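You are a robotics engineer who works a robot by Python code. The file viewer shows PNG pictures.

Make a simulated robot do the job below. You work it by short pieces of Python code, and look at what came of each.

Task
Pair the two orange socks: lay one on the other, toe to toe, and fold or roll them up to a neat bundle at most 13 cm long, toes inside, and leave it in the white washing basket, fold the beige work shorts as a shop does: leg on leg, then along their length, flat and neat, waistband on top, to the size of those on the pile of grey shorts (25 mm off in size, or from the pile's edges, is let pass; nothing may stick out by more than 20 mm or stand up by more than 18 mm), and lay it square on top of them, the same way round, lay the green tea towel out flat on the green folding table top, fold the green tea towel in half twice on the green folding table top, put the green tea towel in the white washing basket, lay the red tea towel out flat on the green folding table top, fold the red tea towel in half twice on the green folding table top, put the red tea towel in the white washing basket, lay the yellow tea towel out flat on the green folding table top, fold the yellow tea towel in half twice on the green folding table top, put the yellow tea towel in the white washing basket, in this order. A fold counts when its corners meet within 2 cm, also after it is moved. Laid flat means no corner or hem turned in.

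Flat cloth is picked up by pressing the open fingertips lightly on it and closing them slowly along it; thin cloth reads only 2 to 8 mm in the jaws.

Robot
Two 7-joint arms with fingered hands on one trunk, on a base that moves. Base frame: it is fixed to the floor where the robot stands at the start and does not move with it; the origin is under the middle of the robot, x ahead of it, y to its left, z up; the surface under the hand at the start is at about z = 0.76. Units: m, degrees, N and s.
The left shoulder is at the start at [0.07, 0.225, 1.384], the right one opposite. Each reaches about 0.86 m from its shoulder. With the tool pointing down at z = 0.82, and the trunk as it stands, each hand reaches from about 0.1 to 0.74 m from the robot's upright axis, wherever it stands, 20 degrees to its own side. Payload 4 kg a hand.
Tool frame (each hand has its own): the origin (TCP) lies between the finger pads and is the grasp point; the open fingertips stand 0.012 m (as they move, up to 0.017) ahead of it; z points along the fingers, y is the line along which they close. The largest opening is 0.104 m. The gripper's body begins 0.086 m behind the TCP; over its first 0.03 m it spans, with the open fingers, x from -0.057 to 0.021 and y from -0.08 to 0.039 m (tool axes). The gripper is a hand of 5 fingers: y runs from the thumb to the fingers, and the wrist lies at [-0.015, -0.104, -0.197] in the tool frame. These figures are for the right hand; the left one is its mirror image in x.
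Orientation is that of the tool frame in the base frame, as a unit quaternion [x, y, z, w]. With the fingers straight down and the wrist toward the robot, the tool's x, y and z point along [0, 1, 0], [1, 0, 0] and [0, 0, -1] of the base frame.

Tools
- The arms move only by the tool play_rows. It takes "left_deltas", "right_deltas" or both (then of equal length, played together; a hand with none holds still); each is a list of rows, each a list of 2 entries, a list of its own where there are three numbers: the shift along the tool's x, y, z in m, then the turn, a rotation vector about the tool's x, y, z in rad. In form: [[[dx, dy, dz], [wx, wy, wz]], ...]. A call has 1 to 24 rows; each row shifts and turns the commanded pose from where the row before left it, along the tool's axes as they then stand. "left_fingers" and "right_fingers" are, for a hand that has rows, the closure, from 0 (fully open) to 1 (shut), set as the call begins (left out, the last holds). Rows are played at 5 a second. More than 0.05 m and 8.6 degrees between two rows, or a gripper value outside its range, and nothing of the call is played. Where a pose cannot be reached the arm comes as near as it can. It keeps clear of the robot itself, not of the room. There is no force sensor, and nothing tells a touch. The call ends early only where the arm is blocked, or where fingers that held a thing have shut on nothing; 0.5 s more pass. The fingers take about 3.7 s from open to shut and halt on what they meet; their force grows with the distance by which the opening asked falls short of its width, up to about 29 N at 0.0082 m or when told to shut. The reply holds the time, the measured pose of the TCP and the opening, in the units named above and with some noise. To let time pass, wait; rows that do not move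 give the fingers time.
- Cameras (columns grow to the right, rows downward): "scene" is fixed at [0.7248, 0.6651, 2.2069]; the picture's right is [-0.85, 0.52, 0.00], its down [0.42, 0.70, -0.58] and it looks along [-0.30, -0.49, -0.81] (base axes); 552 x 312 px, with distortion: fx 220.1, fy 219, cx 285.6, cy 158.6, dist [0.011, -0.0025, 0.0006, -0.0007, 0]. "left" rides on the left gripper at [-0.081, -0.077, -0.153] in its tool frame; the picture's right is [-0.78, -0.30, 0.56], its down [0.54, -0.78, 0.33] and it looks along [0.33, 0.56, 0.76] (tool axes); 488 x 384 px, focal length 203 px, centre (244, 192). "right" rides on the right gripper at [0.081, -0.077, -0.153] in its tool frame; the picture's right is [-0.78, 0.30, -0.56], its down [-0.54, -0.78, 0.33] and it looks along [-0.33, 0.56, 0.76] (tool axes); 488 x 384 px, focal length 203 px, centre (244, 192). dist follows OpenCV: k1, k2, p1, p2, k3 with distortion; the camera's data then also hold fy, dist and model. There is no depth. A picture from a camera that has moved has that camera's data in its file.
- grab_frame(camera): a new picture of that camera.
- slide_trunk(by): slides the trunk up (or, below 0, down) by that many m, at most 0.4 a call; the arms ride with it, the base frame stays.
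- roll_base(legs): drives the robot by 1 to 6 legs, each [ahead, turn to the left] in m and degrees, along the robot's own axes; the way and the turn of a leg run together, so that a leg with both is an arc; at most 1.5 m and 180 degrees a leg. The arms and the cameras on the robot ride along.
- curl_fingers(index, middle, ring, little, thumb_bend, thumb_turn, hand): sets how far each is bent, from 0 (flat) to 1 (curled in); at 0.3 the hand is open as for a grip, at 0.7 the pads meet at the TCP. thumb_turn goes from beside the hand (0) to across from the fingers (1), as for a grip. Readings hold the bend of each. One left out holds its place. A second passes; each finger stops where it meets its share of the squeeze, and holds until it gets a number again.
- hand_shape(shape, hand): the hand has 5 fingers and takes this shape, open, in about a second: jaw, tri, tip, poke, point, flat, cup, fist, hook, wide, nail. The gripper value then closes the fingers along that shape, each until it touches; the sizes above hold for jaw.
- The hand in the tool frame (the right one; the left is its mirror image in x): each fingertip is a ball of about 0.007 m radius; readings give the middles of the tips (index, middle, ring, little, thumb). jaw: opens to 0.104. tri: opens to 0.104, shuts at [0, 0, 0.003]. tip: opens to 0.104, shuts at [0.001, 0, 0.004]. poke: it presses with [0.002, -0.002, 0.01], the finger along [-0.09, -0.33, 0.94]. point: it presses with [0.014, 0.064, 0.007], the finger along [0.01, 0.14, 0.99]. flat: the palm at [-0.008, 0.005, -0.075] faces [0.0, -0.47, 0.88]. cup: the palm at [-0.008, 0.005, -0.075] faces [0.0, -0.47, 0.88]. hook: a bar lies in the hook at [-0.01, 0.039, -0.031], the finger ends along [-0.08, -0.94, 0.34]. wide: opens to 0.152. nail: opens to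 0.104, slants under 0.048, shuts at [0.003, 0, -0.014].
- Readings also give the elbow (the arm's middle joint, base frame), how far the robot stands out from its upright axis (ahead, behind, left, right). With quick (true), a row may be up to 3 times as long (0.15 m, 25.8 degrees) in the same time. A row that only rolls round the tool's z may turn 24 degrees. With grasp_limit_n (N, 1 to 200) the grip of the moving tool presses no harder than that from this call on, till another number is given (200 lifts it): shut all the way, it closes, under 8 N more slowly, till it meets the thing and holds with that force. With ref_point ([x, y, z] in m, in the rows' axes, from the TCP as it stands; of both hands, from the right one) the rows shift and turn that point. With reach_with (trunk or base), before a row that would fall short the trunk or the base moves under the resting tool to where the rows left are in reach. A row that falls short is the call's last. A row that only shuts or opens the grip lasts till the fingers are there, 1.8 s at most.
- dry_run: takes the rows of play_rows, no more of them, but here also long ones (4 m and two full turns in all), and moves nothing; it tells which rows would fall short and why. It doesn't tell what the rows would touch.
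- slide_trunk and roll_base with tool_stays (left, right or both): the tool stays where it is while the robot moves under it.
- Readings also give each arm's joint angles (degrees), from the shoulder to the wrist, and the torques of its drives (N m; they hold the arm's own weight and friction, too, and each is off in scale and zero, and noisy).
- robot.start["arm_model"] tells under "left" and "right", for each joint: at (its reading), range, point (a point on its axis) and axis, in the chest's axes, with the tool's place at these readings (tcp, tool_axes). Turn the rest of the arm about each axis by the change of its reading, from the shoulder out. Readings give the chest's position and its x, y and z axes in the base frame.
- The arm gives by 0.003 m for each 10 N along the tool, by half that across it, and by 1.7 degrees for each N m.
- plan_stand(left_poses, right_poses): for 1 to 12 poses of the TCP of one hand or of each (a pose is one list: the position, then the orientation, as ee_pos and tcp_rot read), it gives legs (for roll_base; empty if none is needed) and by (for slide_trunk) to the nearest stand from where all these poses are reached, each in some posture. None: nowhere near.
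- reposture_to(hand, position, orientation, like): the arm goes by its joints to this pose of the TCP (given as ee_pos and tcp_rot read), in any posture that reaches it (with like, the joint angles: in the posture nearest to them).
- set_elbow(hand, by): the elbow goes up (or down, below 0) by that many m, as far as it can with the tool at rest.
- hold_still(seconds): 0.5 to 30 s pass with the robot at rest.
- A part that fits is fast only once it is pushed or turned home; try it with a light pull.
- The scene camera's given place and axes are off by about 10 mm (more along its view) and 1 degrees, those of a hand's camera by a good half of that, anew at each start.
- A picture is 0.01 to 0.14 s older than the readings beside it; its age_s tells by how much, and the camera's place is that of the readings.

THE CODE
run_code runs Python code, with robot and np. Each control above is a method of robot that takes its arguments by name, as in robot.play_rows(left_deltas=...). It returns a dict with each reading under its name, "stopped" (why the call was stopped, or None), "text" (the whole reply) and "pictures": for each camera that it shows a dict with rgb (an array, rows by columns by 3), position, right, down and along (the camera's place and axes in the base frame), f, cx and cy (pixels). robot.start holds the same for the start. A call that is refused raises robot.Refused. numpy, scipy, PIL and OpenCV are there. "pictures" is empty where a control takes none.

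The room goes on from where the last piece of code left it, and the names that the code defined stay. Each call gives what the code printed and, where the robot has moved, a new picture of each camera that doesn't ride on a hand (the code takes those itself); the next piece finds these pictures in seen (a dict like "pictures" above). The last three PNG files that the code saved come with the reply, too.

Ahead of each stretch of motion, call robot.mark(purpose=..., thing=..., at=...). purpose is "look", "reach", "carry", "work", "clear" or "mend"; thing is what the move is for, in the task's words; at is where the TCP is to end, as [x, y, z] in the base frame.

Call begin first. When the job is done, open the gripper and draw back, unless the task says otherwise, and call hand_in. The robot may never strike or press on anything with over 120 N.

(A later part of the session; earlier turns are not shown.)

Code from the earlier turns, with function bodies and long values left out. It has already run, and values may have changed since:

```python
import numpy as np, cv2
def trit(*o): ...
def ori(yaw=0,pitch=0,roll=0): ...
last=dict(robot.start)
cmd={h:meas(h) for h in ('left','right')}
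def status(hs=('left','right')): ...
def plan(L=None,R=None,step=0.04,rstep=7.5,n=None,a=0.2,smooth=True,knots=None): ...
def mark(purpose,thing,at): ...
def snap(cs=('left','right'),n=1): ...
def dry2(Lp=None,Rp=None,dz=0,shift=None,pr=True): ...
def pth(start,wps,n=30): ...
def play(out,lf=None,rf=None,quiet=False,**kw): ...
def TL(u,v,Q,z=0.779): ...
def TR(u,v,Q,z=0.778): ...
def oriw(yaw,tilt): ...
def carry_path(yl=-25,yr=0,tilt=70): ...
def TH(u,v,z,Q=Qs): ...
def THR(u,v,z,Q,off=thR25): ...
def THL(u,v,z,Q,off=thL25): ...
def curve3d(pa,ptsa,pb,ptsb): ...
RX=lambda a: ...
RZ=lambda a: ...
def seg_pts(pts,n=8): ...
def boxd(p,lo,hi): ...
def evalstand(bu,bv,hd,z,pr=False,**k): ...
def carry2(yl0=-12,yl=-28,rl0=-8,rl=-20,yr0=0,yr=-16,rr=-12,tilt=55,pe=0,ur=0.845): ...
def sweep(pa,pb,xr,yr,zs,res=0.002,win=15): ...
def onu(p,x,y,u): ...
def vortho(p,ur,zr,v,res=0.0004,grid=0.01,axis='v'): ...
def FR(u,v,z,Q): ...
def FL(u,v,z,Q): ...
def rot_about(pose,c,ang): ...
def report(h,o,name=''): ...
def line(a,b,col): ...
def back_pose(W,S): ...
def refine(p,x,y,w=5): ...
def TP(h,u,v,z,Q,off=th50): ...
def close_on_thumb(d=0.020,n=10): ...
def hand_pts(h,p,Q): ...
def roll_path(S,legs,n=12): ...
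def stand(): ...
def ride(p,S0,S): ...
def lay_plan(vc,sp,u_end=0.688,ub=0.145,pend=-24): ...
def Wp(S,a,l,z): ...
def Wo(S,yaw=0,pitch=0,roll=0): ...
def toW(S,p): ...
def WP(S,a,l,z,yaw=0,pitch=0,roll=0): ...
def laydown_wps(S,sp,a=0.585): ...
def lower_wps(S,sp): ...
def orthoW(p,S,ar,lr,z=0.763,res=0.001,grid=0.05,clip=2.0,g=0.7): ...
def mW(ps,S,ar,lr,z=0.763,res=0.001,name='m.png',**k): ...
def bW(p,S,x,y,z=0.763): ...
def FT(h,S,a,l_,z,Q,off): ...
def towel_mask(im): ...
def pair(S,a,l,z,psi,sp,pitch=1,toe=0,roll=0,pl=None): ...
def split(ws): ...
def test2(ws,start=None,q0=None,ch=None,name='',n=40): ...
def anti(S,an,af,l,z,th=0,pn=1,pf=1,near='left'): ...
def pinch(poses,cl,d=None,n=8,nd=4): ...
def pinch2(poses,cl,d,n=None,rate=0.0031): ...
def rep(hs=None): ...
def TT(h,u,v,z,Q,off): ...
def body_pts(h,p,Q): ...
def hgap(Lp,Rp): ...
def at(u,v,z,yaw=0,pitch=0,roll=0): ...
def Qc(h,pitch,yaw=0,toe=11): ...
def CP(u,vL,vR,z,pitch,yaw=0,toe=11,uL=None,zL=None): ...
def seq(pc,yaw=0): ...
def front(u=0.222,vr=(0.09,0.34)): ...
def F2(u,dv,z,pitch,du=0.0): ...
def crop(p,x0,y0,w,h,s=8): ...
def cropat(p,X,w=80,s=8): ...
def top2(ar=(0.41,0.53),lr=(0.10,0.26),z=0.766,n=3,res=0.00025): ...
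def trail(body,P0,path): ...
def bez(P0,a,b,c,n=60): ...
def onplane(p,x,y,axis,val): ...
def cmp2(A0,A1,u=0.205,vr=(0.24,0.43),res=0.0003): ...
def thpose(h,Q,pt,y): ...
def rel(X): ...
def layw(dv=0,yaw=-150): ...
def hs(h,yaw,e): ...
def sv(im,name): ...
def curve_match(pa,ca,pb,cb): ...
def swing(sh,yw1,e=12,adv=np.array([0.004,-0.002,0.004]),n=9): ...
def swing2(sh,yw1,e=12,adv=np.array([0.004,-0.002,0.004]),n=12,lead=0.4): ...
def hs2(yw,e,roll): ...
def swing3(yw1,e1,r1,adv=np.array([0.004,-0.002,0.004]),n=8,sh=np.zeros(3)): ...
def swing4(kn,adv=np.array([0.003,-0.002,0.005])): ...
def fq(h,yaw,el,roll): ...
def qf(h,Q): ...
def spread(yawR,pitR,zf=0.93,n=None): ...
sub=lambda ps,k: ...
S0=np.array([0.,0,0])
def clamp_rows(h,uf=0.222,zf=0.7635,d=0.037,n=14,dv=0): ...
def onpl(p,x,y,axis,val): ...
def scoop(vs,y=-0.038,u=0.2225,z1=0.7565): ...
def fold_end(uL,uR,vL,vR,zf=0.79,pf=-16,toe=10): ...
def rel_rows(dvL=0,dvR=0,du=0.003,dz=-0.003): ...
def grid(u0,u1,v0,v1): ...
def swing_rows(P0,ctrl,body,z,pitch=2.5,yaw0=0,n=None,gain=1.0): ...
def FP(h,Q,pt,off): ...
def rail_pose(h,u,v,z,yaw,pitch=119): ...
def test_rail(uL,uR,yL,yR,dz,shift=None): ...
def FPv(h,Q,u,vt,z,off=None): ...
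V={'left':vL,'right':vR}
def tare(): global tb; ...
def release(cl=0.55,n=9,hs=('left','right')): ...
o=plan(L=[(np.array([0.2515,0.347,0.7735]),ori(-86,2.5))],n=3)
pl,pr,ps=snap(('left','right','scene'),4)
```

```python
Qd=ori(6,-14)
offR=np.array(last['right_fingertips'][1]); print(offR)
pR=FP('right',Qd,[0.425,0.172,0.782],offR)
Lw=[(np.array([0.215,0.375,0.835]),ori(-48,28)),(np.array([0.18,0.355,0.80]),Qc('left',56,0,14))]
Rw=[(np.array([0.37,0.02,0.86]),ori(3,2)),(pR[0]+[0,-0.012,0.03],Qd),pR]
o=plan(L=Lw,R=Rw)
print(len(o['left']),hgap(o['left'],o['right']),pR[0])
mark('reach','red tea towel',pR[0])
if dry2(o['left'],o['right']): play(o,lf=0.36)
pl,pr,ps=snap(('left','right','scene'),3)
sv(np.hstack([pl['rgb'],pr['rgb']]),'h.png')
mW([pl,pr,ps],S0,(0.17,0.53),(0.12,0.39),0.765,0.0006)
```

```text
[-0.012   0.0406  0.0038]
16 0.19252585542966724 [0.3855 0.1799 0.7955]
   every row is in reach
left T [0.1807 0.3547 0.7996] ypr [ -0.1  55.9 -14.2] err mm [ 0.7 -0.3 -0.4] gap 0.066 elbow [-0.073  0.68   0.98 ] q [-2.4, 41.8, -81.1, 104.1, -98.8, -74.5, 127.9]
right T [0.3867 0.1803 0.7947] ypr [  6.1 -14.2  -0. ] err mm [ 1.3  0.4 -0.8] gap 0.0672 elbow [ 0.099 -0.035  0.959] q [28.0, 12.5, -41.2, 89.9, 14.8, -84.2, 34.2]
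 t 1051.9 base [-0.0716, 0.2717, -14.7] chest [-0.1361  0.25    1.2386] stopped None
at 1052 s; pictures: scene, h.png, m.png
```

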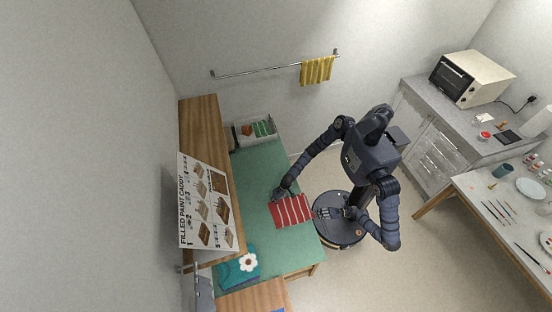

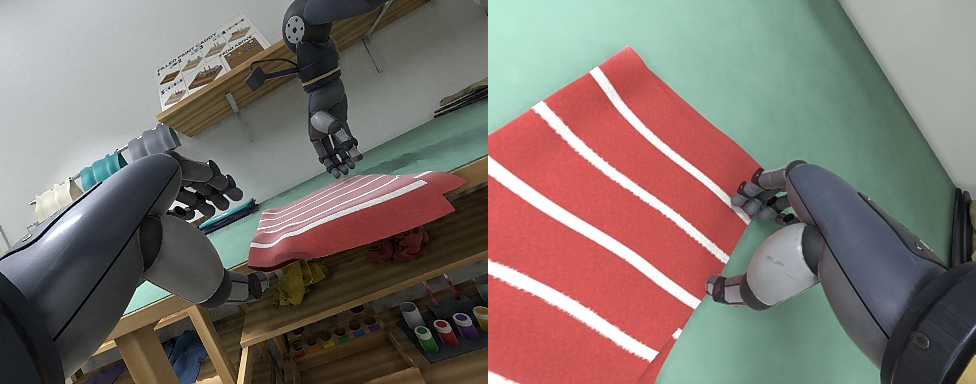

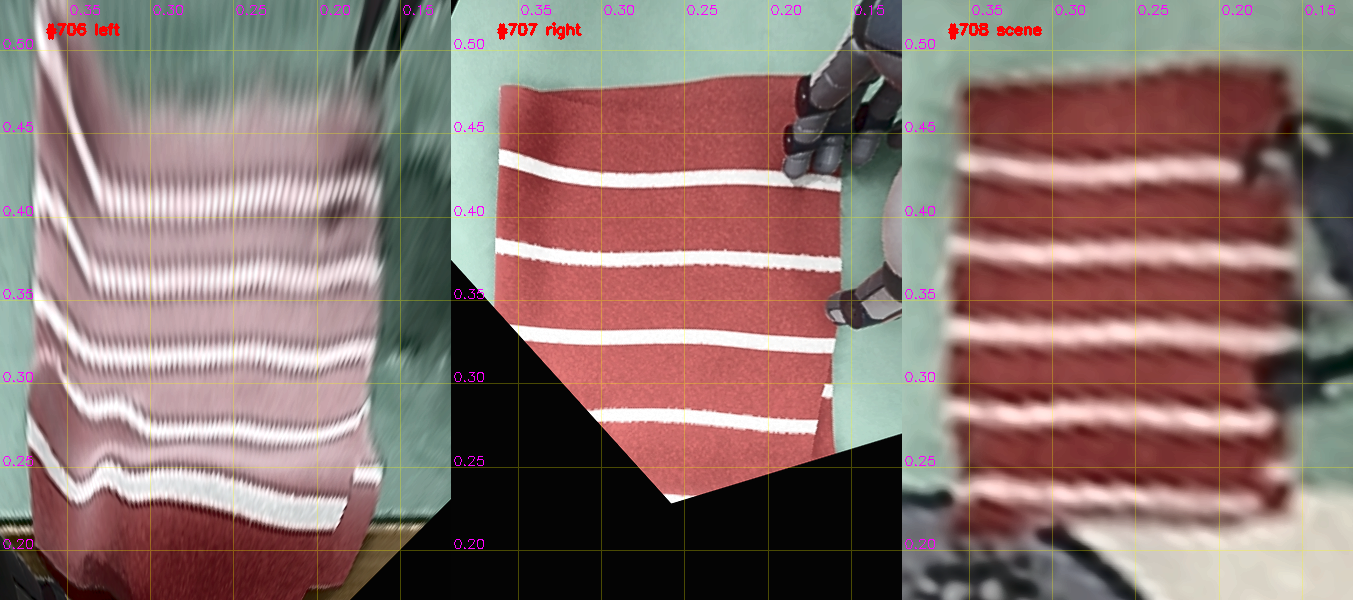

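```python
tare()
mark('work','red tea towel',FP('right',Qd,[0.446,0.181,0.7665],offR)[0])
play(plan(R=[FP('right',Qd,[0.425,0.181,0.775],offR),FP('right',Qd,[0.425,0.181,0.7668],offR)],n=4,smooth=False),quiet=True)
rep(['right'])
play(plan(R=[FP('right',Qd,[0.445,0.181,0.7668],offR)],n=5),quiet=True)
rep(['right'])
pl,pr,ps=snap(('left','right','scene'),3)
sv(np.hstack([pl['rgb'],pr['rgb']]),'h.png')
mW([pr,ps],S0,(0.17,0.53),(0.12,0.39),0.765,0.0006)
```

```text
right F [ 0.8  1.5 -5. ] dz mm 1.1 [[0.4236, 0.2003, 0.7674], [0.4261, 0.183, 0.7683], [0.3466, 0.1857, 0.7887]]
right F [ 5.3  1.7 -5.9] dz mm 1.2 [[0.4429, 0.2002, 0.7674], [0.4454, 0.1829, 0.7683], [0.3659, 0.1856, 0.7889]]
at 1055 s; pictures: scene, h.png, m.png
```

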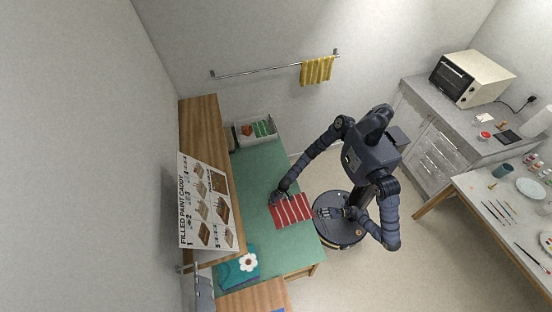

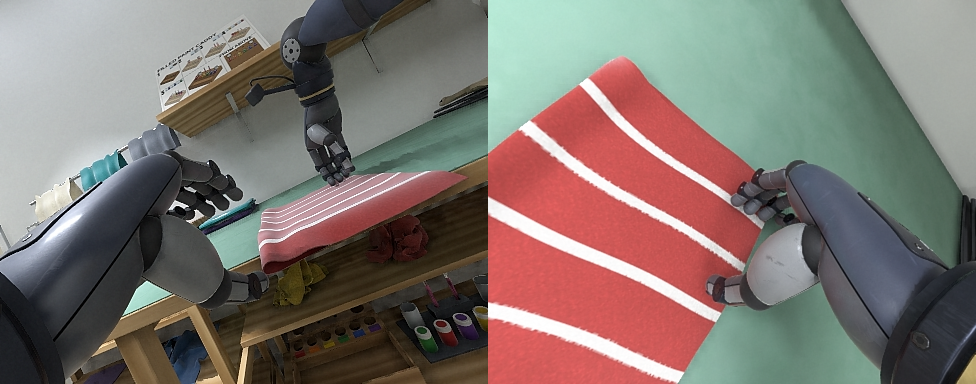

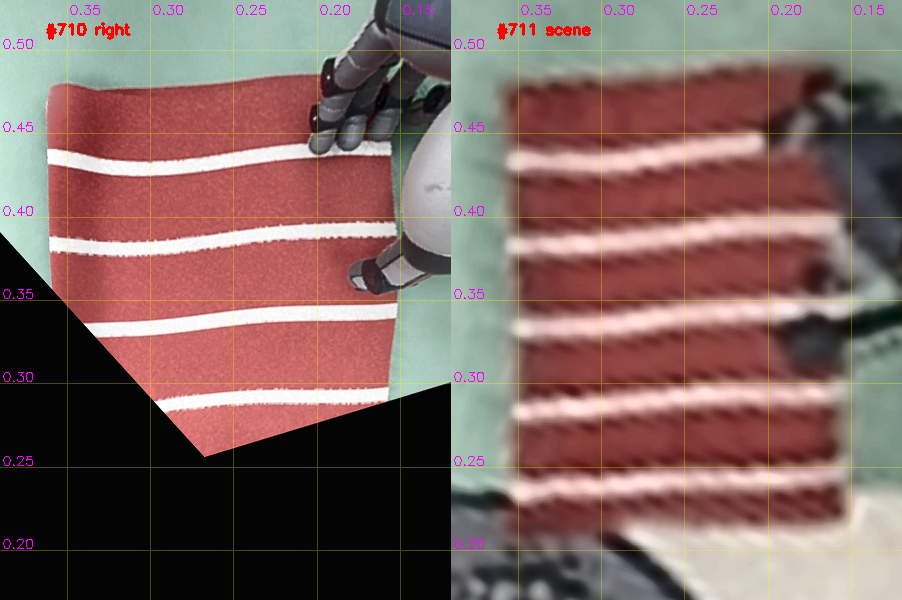

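```python
mark('reach','red tea towel',[0.24,0.18,0.786])
p,Q=cmd['right']
Rw=[(p+[-0.002,0,0.025],Q),(np.array([0.31,0.175,0.845]),Qc('right',18,0,7)),(np.array([0.21,0.172,0.825]),Qc('right',48,0,13)),(np.array([0.18,0.172,0.795]),Qc('right',57,0,14))]
o=plan(R=Rw)
print(len(o['right']),hgap([cmd['left']]*len(o['right']),o['right']))
if dry2(None,o['right']): play(o)
pl,pr,ps=snap(('left','right','scene'),4)
sv(np.hstack([pl['rgb'],pr['rgb']]),'h.png')
mW([ps],S0,(0.17,0.53),(0.12,0.39),0.765,0.0006)
sv(np.hstack([np.array(crop(pl,368,130,120,120,5)),np.array(crop(pr,160,170,120,120,5))]),'c.png')
```

```text
13 0.056951292445038715
   every row is in reach
right T [0.181  0.1721 0.7952] ypr [-0.3 57.1 14.4] err mm [1.  0.1 0.2] gap 0.066 elbow [-0.169 -0.125  0.962] q [-22.6, 29.7, -53.4, 100.9, -118.3, -56.0, 133.4]
 t 1057.7 base [-0.0716, 0.2717, -14.7] chest [-0.1361  0.2499  1.2381] stopped None
at 1058 s; pictures: scene, h.png, m.png, c.png
```

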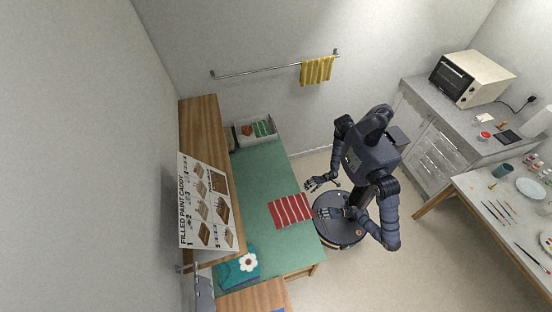

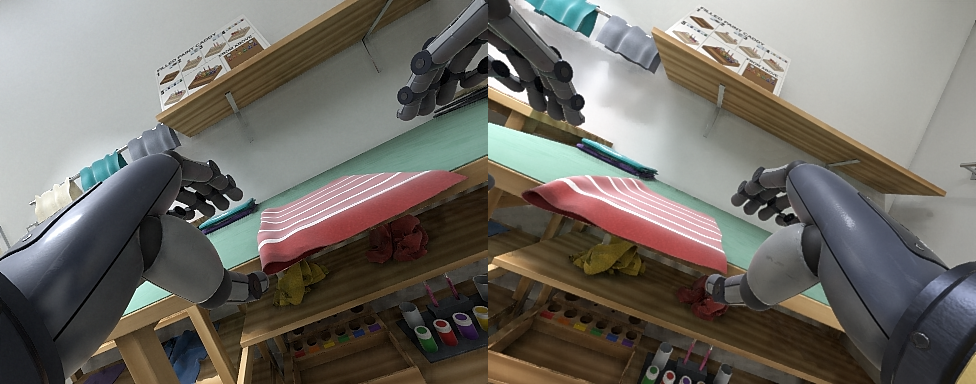

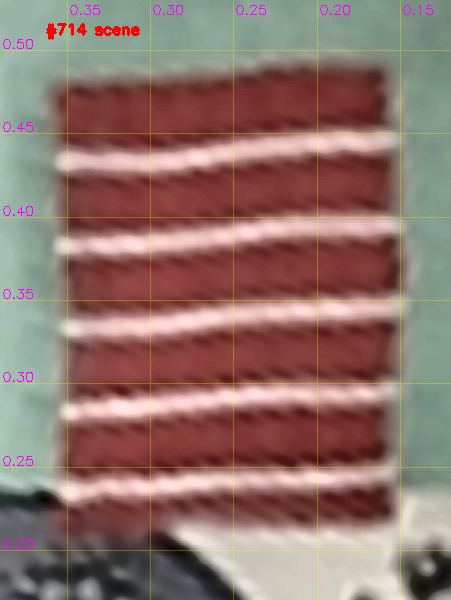

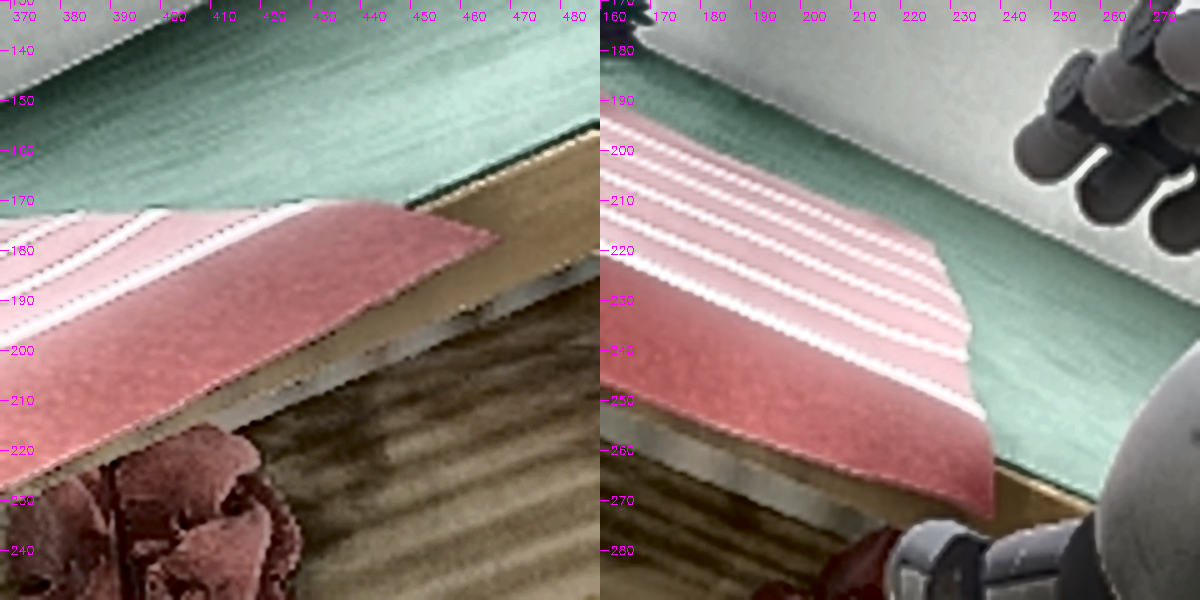

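```python
print(trit((pl,468,177.5),(pr,238.3,273.5)))
sv(np.hstack([np.array(crop(pl,230,200,100,100,6)),np.array(crop(pr,10,150,100,100,6))]),'c.png')
print(onpl(pr,238.5,261,2,0.7625), onpl(pl,449,171,2,0.7625))
```

```text
(array([0.2237, 0.1494, 0.7493]), [0.0016, 0.0016])
[0.217  0.1573 0.7625] [0.2275 0.1587 0.7625]
at 1058 s; pictures: c.png
```

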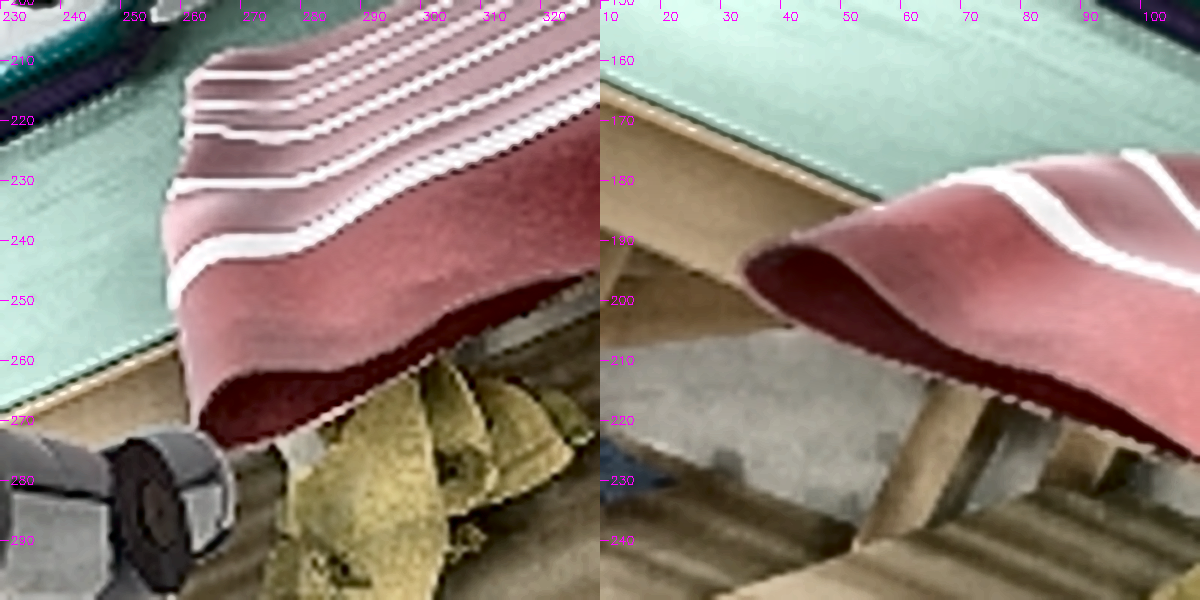

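```python
print(trit((pl,262.5,271),(pr,34,194)), onpl(pl,259,255,2,0.7625))
def scoop2(vs,y,u=0.2225,z1=0.7555,toe=14):
    W={}
    for h in vs:
        Q=Qc(h,58,0,toe)
        W[h]=[thpose(h,Q,[0.188,vs[h],0.727],y),thpose(h,Q,[u-0.003,vs[h],0.7265],y),thpose(h,Q,[u,vs[h],0.738],y),thpose(h,Q,[u-0.001,vs[h],z1],y)]
    return plan(L=W.get('left'),R=W.get('right'),n=10,smooth=False)
y=np.mean([last[h+'_fingertips'][4][1] for h in cmd]); print(y)
o=scoop2({'left':0.341,'right':0.176},y+0.001)
print(hgap(o['left'],o['right']))
tare()
if hgap(o['left'],o['right'])>0.022 and dry2(o['left'],o['right']):
    play(o,quiet=True)
    rep()
pl,pr=snap(n=2)
sv(np.hstack([np.array(crop(pl,150,130,200,200,3)),np.array(crop(pr,138,130,200,200,3))]),'h.png')
```

```text
(array([0.2134, 0.361 , 0.7475]), [0.0027, 0.0027]) [0.2273 0.3596 0.7625]
-0.04105
0.04059871181424107
   every row is in reach
left F [ 3.5 -1.5 -0.1] dz mm -0.0 [[0.2653, 0.3356, 0.8238], [0.269, 0.3515, 0.8211], [0.2219, 0.3408, 0.7547]]
right F [ 7.4  3.3 -2.3] dz mm -0.5 [[0.2647, 0.1829, 0.8226], [0.2676, 0.1657, 0.8212], [0.2208, 0.1764, 0.7545]]
at 1060 s; pictures: scene, h.png
```

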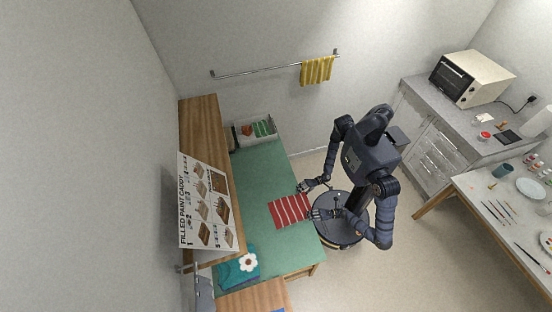

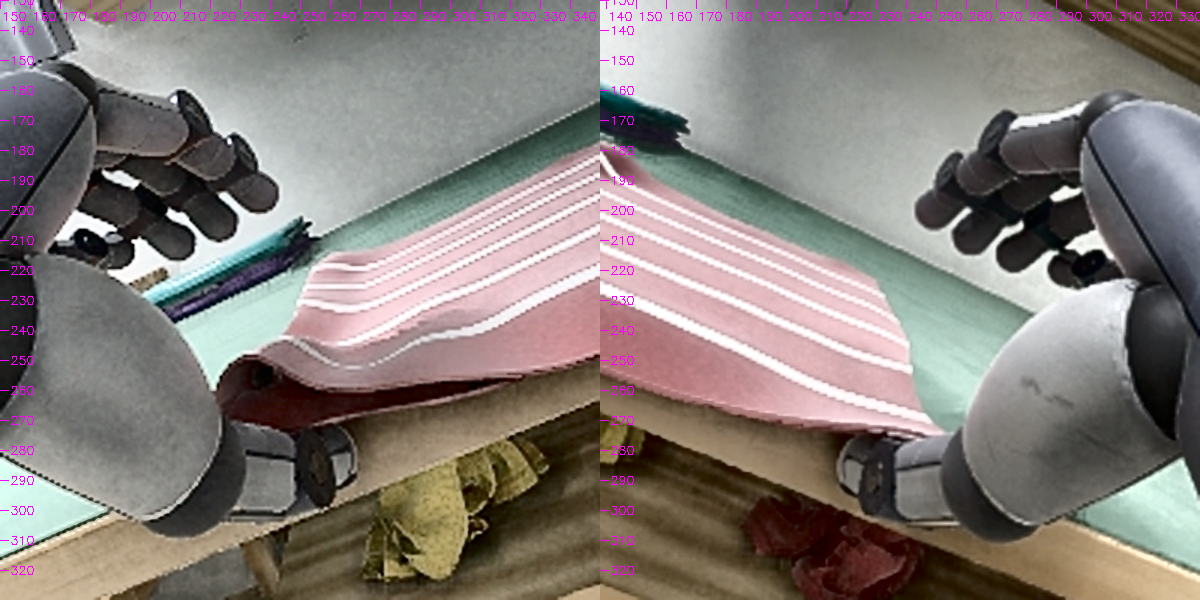

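```python
pinch2({h:cmd[h] for h in V},{'left':1.0,'right':1.0},{'left':-0.030,'right':-0.030},n=14)
rep(); print(last['left_finger_gap'],last['right_finger_gap'])
print(last['left_fingertips'],last['right_fingertips'])
pl,pr=snap(n=2)
sv(np.hstack([np.array(crop(pl,190,170,120,120,5)),np.array(crop(pr,178,170,120,120,5))]),'h.png')
```

```text
left F [ 2.7 -3.4 -8.1] dz mm 2.5 [[0.23, 0.3338, 0.771], [0.2352, 0.3516, 0.7677], [0.2233, 0.3409, 0.7573]]
right F [ 5.4  2.8 -8.5] dz mm 2.4 [[0.2288, 0.1827, 0.7691], [0.2344, 0.1659, 0.7669], [0.2222, 0.177, 0.7551]]
0.0 0.0
[[-0.007, 0.005, 0.0045], [0.0117, 0.0051, 0.0062], [0.0282, 0.0025, 0.0002], [0.0429, 0.0013, -0.013], [0.0003, -0.0101, 0.0043]] [[0.0058, 0.0027, 0.0038], [-0.0119, 0.0038, 0.0055], [-0.0277, 0.0009, 0.0014], [-0.0434, 0.0431, -0.0137], [-0.0001, -0.0126, 0.0042]]
at 1063 s; pictures: scene, h.png
```

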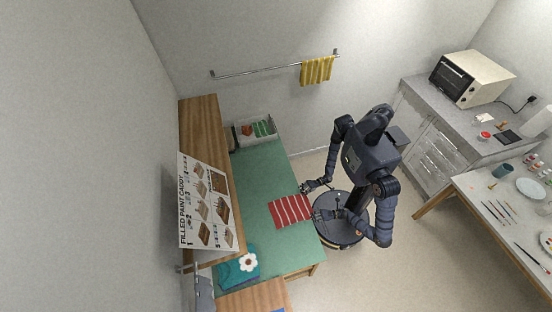

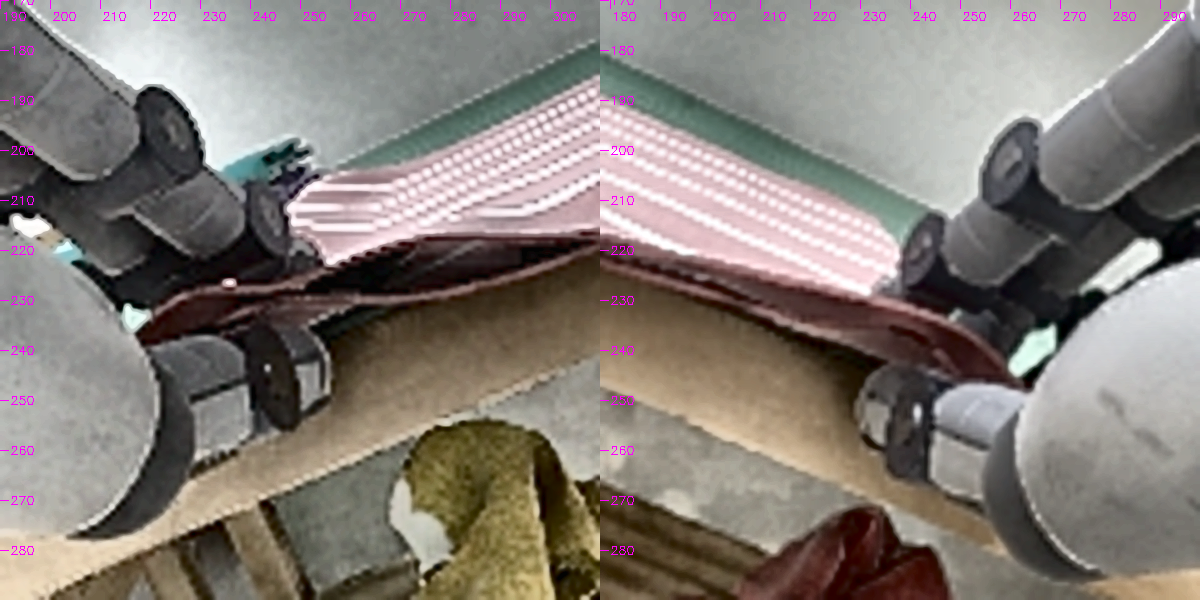

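```python
vL,vR=cmd['left'][0][1],cmd['right'][0][1]; print(vL,vR)
mark('work','red tea towel',[0.445,vR,0.792])
Ws=[CP(u,vL,vR,z,p,toe=14) for u,z,p in ((0.228,0.783,55),(0.275,0.833,36),(0.340,0.872,10))]
o=plan(L=[w[0] for w in Ws],R=[w[1] for w in Ws],step=0.022,rstep=6)
print(len(o['left']),hgap(o['left'],o['right']))
if dry2(o['left'],o['right']):
    play(o)
pl,pr,ps=snap(('left','right','scene'),3)
sv(np.hstack([pl['rgb'],pr['rgb']]),'h.png')
mW([pl,pr,ps],S0,(0.28,0.53),(0.12,0.39),0.764,0.0006)
```

```text
0.341725765686799 0.175274234313201
11 0.04059871181424102
   every row is in reach
left T [0.3408 0.3419 0.8713] ypr [  0.2  10.1 -14.1] err mm [ 0.8  0.1 -0.7] gap 0.0 elbow [0.076 0.687 1.028] q [31.8, 43.1, -64.9, 122.3, 5.3, -66.5, 79.3]
right T [0.3408 0.1754 0.8715] ypr [ 0.1  9.8 14.2] err mm [ 0.8  0.1 -0.5] gap 0.0 elbow [ 0.009 -0.109  0.946] q [11.8, 26.2, -40.0, 121.2, 2.3, -69.9, 53.7]
 t 1066.1 base [-0.0716, 0.2717, -14.7] chest [-0.1363  0.2499  1.2383] stopped None
at 1067 s; pictures: scene, h.png, m.png
```

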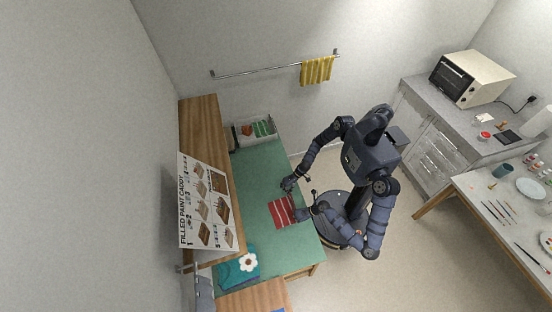

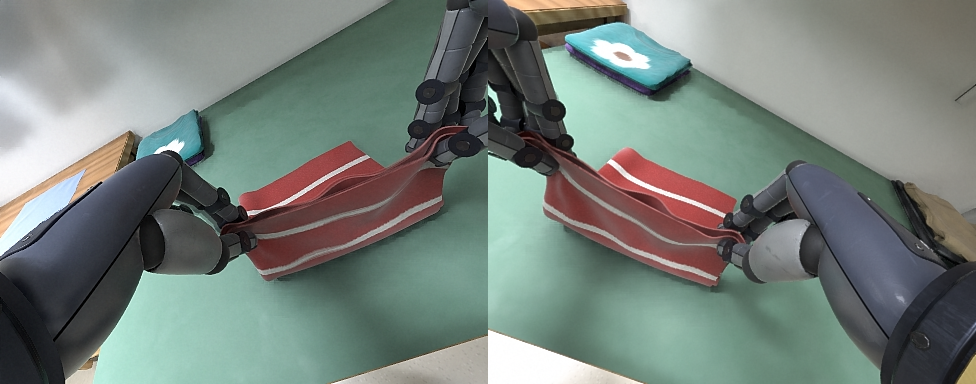

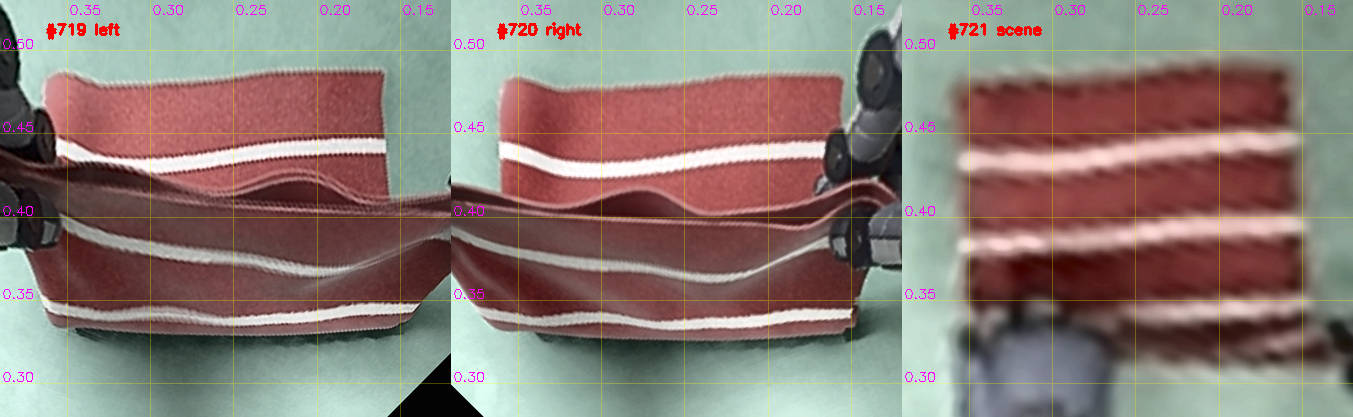

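```python
def fold_end2(uL,uR,vL,vR,zf=0.792,pf=-16,toe=14):
    u0=cmd['left'][0][0]; v0L=cmd['left'][0][1]; v0R=cmd['right'][0][1]; z0=cmd['left'][0][2]
    Lw=[];Rw=[]
    for s,z,p in ((0.33,z0-0.010,-2),(0.65,z0-0.035,-12),(0.9,zf+0.018,-17),(1,zf,pf)):
        Lw.append((np.array([u0+(uL-u0)*s,v0L+(vL-v0L)*s,z]),Qc('left',p,0,toe))); Rw.append((np.array([u0+(uR-u0)*s,v0R+(vR-v0R)*s,z]),Qc('right',p,0,toe)))
    return plan(L=Lw,R=Rw,step=0.02)
o=fold_end2(0.438,0.449,0.342,0.177)
print(len(o['left']),hgap(o['left'],o['right']))
if dry2(o['left'],o['right']):
    play(o)
pl,pr,ps=snap(('left','right','scene'),3)
sv(np.hstack([pl['rgb'],pr['rgb']]),'h.png')
mW([pl,pr,ps],S0,(0.3,0.53),(0.12,0.39),0.766,0.0006)
sv(np.hstack([np.array(crop(pl,190,150,150,150,4)),np.array(crop(pr,148,150,150,150,4))]),'c.png')
```

```text
12 0.040382285959330744
   every row is in reach
left T [0.4385 0.3419 0.7912] ypr [  0.2 -16.1 -14.1] err mm [ 0.5 -0.1 -0.8] gap 0.0 elbow [0.16  0.61  1.038] q [46.7, 27.3, -64.2, 79.1, 44.9, -62.1, 53.5]
right T [0.4496 0.1771 0.7914] ypr [ -0.1 -16.2  13.9] err mm [ 0.6  0.1 -0.6] gap 0.0 elbow [ 0.131 -0.036  0.981] q [34.7, 12.6, -37.4, 74.7, 28.1, -72.8, 37.6]
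 t 1070.0 base [-0.0716, 0.2717, -14.7] chest [-0.1362  0.25    1.2388] stopped None
at 1070 s; pictures: scene, h.png, m.png, c.png
```

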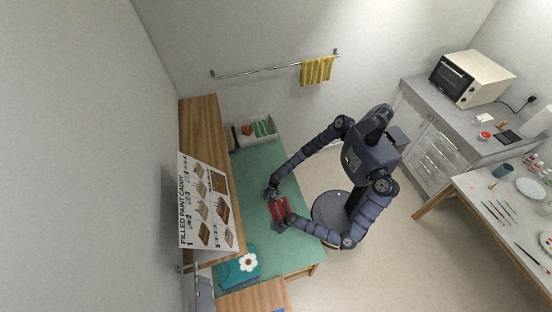

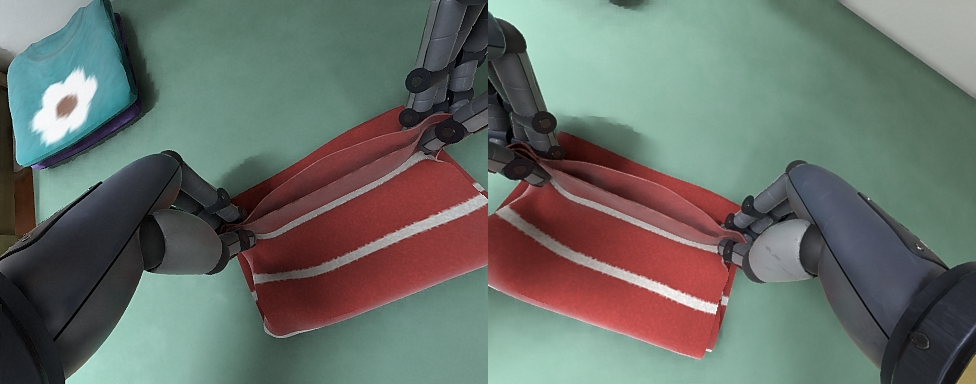

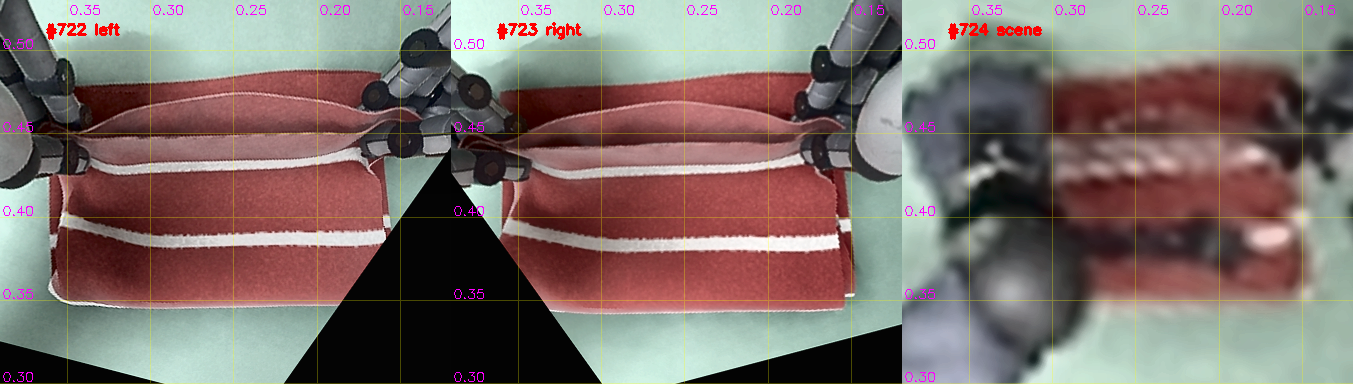

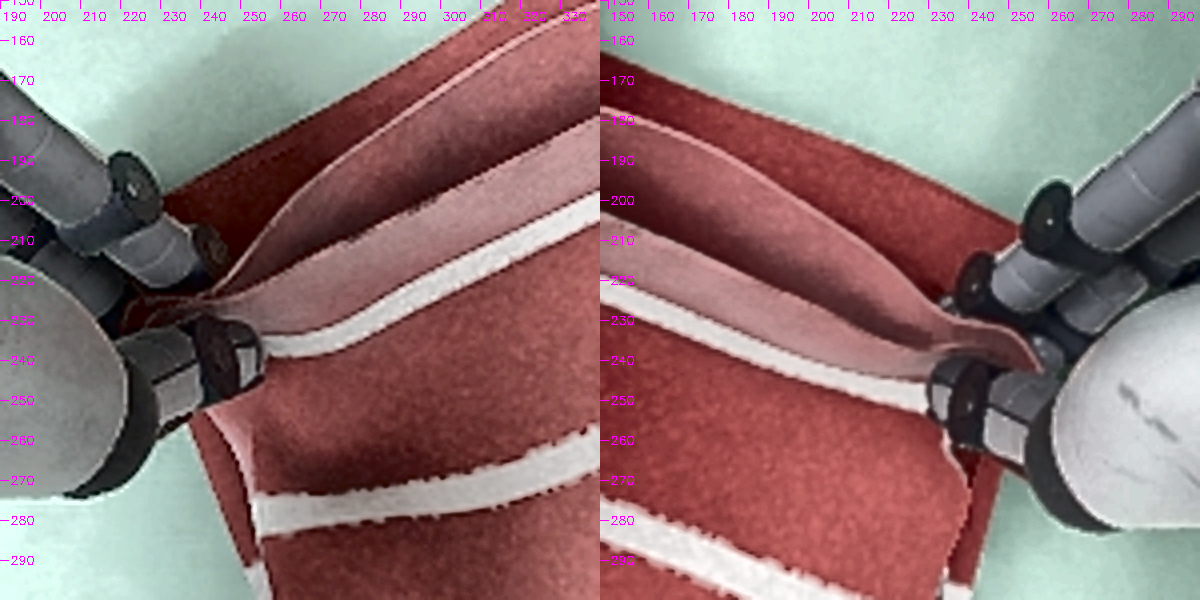

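```python
o=plan(L=[(cmd['left'][0]+[0.002,0,0],cmd['left'][1])],R=[(cmd['right'][0]+[0.011,0,0],cmd['right'][1])],n=2)
play(o,quiet=True)
mark('clear','red tea towel',cmd['right'][0]+[0.012,0,0.045])
release()
status()
pl,pr,ps=snap(('left','right','scene'),4)
sv(np.hstack([pl['rgb'],pr['rgb']]),'h.png')
mW([pl,pr,ps],S0,(0.3,0.53),(0.12,0.39),0.767,0.0006)
sv(np.hstack([np.array(crop(pl,200,180,100,100,6)),np.array(crop(pr,190,180,100,100,6))]),'c.png')
```

```text
every row is in reach
left T [0.4524 0.3419 0.8363] ypr [  0.2 -16.1 -14.1] err mm [ 0.4 -0.1 -0.7] gap 0.0464 elbow [0.172 0.612 1.054] q [50.3, 27.6, -62.1, 81.1, 47.5, -67.4, 52.9]
right T [0.4729 0.1772 0.8362] ypr [ -0.3 -16.2  13.7] err mm [ 0.9  0.2 -0.8] gap 0.046 elbow [ 0.154 -0.031  1.   ] q [40.0, 11.6, -36.0, 73.8, 29.7, -77.6, 36.8]
 t 1073.2 base [-0.0716, 0.2717, -14.7] chest [-0.1361  0.2499  1.2388] stopped None
at 1073 s; pictures: scene, h.png, m.png, c.png
```

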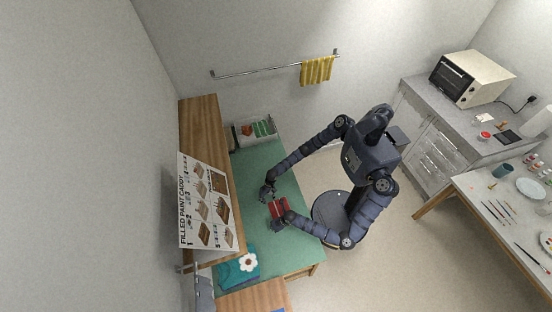

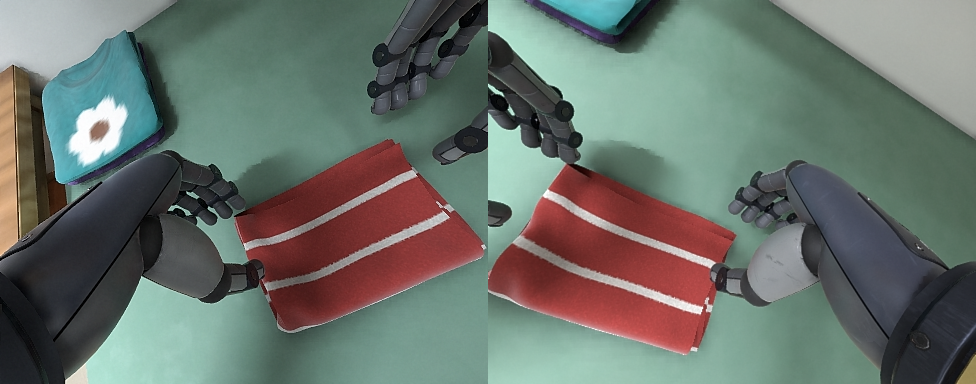

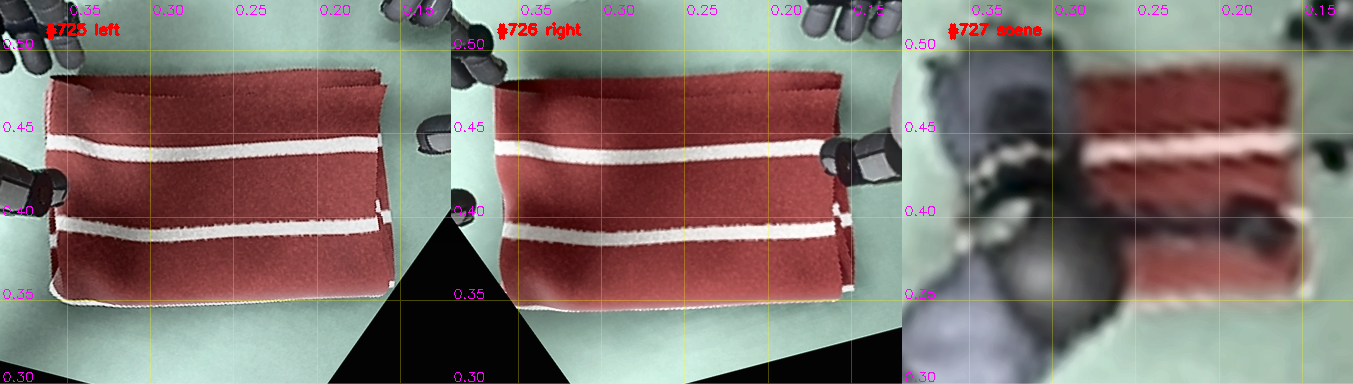

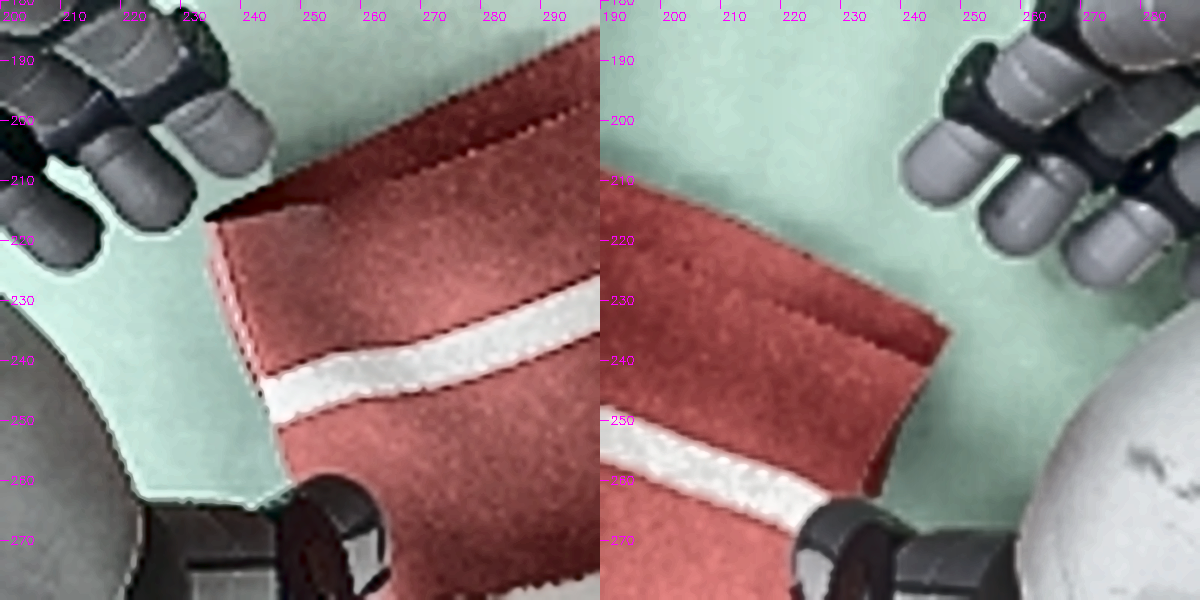

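```python
Qs=ori(0,2.5)
Lw=[(np.array([0.40,0.28,0.85]),Qc('left',-6,0,6)),(np.array([0.342,0.207,0.812]),Qs)]
Rw=[(np.array([0.42,0.085,0.865]),Qc('right',0,0,12)),(np.array([0.31,-0.02,0.865]),Qc('right',20,0,10))]
o=plan(L=Lw,R=Rw)
print(len(o['left']),hgap(o['left'],o['right']))
mark('reach','red tea towel',[0.343,0.205,0.7715])
if dry2(o['left'],o['right']): play(o,lf=0.5,rf=0.36)
pl,pr,ps=snap(('left','right','scene'),3)
sv(np.hstack([pl['rgb'],pr['rgb']]),'h.png')
mW([pl,pr,ps],S0,(0.3,0.53),(0.12,0.39),0.767,0.0006)
```

```text
9 0.044314282718287724
   every row is in reach
left T [0.3427 0.2063 0.8116] ypr [-0.1  2.4  0.1] err mm [ 0.7 -0.7 -0.4] gap 0.0508 elbow [0.163 0.525 1.006] q [44.0, 12.2, -81.2, 97.0, 6.4, -85.7, 80.9]
right T [ 0.3115 -0.0198  0.8653] ypr [ 0.2 19.9 10.1] err mm [1.5 0.2 0.3] gap 0.0662 elbow [-0.122 -0.221  1.025] q [-19.6, 48.7, -9.2, 125.8, 10.0, -38.5, 47.8]
 t 1075.5 base [-0.0716, 0.2717, -14.7] chest [-0.1358  0.2499  1.2386] stopped None
at 1075 s; pictures: scene, h.png, m.png
```

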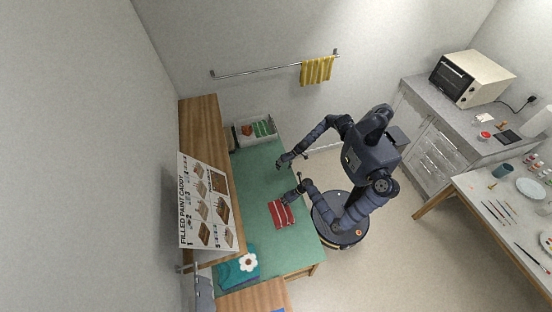

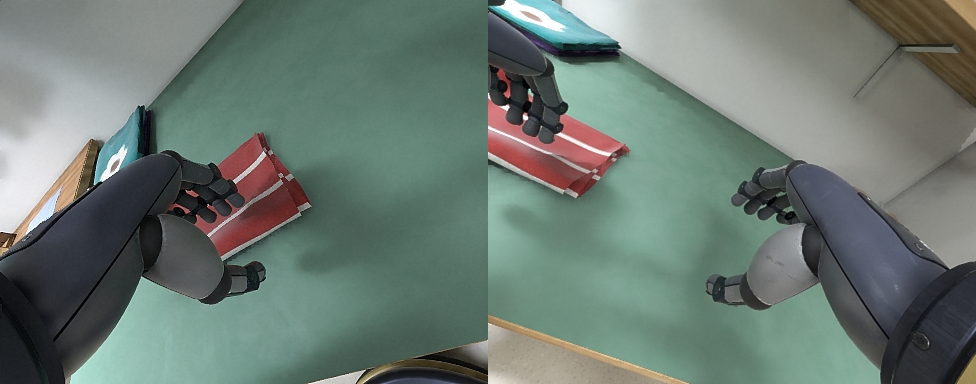

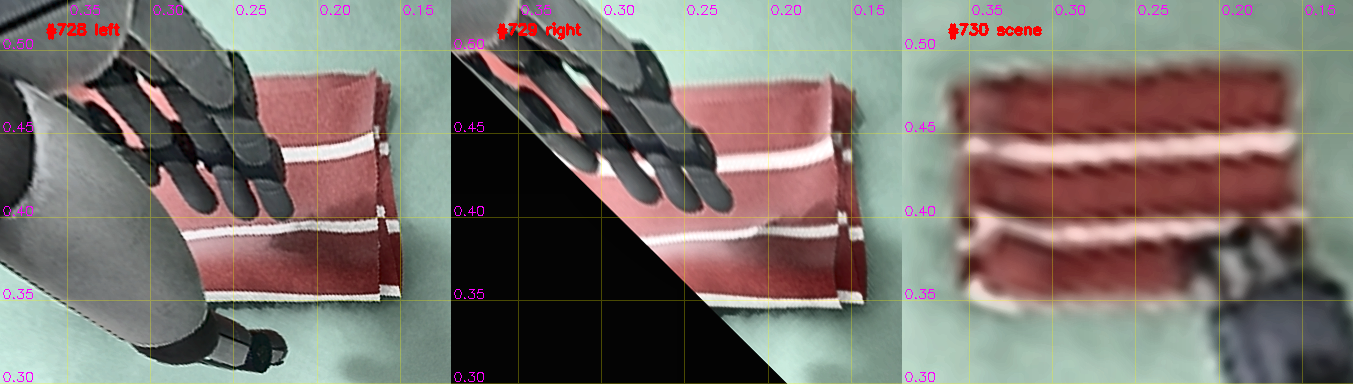

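```python
tare()
play(plan(L=[(np.array([0.344,0.207,0.7715]),Qs)],n=5),quiet=True)
rep(['left'])
pinch2({'left':cmd['left']},{'left':1.0},{'left':0.034})
rep(['left']); print(last['left_finger_gap'],last['left_fingertips'])
pl,pr=snap(n=2)
sv(np.hstack([np.array(crop(pl,190,130,150,150,4)),np.array(crop(pr,0,90,150,150,4))]),'h.png')
```

```text
left F [ 1.6 -4.  -7.7] dz mm 1.8 [[0.3776, 0.1999, 0.7709], [0.3778, 0.2171, 0.7716], [0.312, 0.2058, 0.7686]]
left F [ 3.7 -1.8 -4.9] dz mm 0.8 [[0.3805, 0.2, 0.7693], [0.3799, 0.2158, 0.7703], [0.3693, 0.2068, 0.7704]]
0.0 [[-0.006, 0.0026, 0.0046], [0.0098, 0.002, 0.0036], [0.0281, -0.0001, 0.0004], [0.0422, 0.0008, -0.0125], [0.0008, -0.0086, 0.0031]]
at 1080 s; pictures: scene, h.png
```

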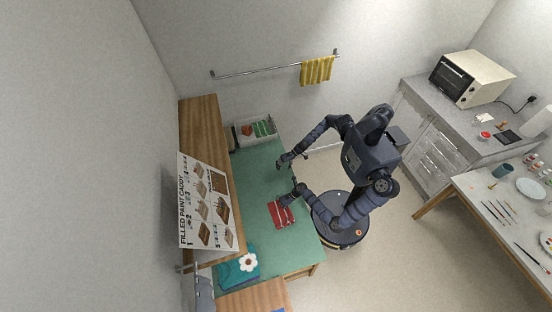

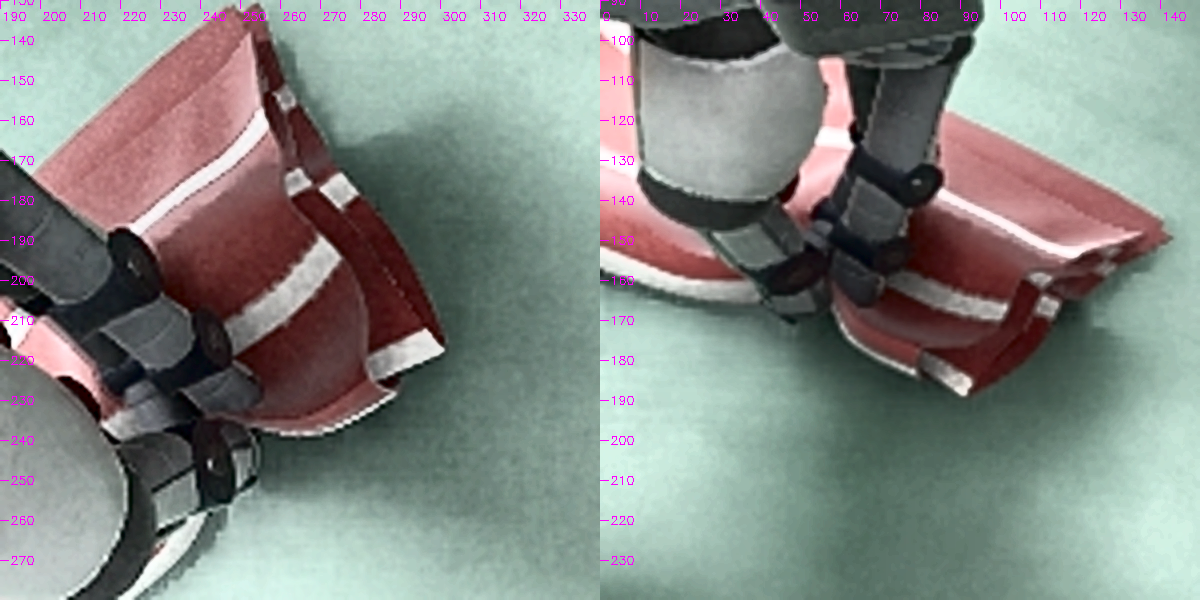

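```python
P0=cmd['left'][0][:2].copy(); print(P0)
mark('work','red tea towel',[0.255,0.393,0.7785])
o=plan(L=[(np.array([P0[0]-0.001,P0[1],0.7785]),Qs),(np.array([P0[0]-0.018,P0[1]+0.003,0.7785]),ori(-3,2.5))],n=4,smooth=False)
play(o)
print(last['left_fingertips'])
pl,pr,ps=snap(('left','right','scene'),3)
sv(np.hstack([np.array(crop(pl,190,130,150,150,4)),np.array(crop(pr,0,90,150,150,4))]),'h.png')
mW([pl,pr,ps],S0,(0.3,0.53),(0.12,0.39),0.767,0.0006)
```

```text
[0.378 0.207]
left T [0.3605 0.21   0.7783] ypr [-3.1  2.4  0.1] err mm [ 0.5  0.  -0.2] gap 0.0 elbow [0.16  0.527 1.003] q [43.2, 12.6, -81.9, 90.4, 6.0, -76.7, 78.5]
 t 1081.1 base [-0.0716, 0.2717, -14.7] chest [-0.1361  0.2499  1.2387] stopped None
[[-0.006, 0.0026, 0.0046], [0.0066, 0.0016, 0.0027], [0.0281, -0.0001, 0.0004], [0.0422, 0.0008, -0.0125], [-0.0001, -0.0093, 0.0025]]
at 1081 s; pictures: scene, h.png, m.png
```

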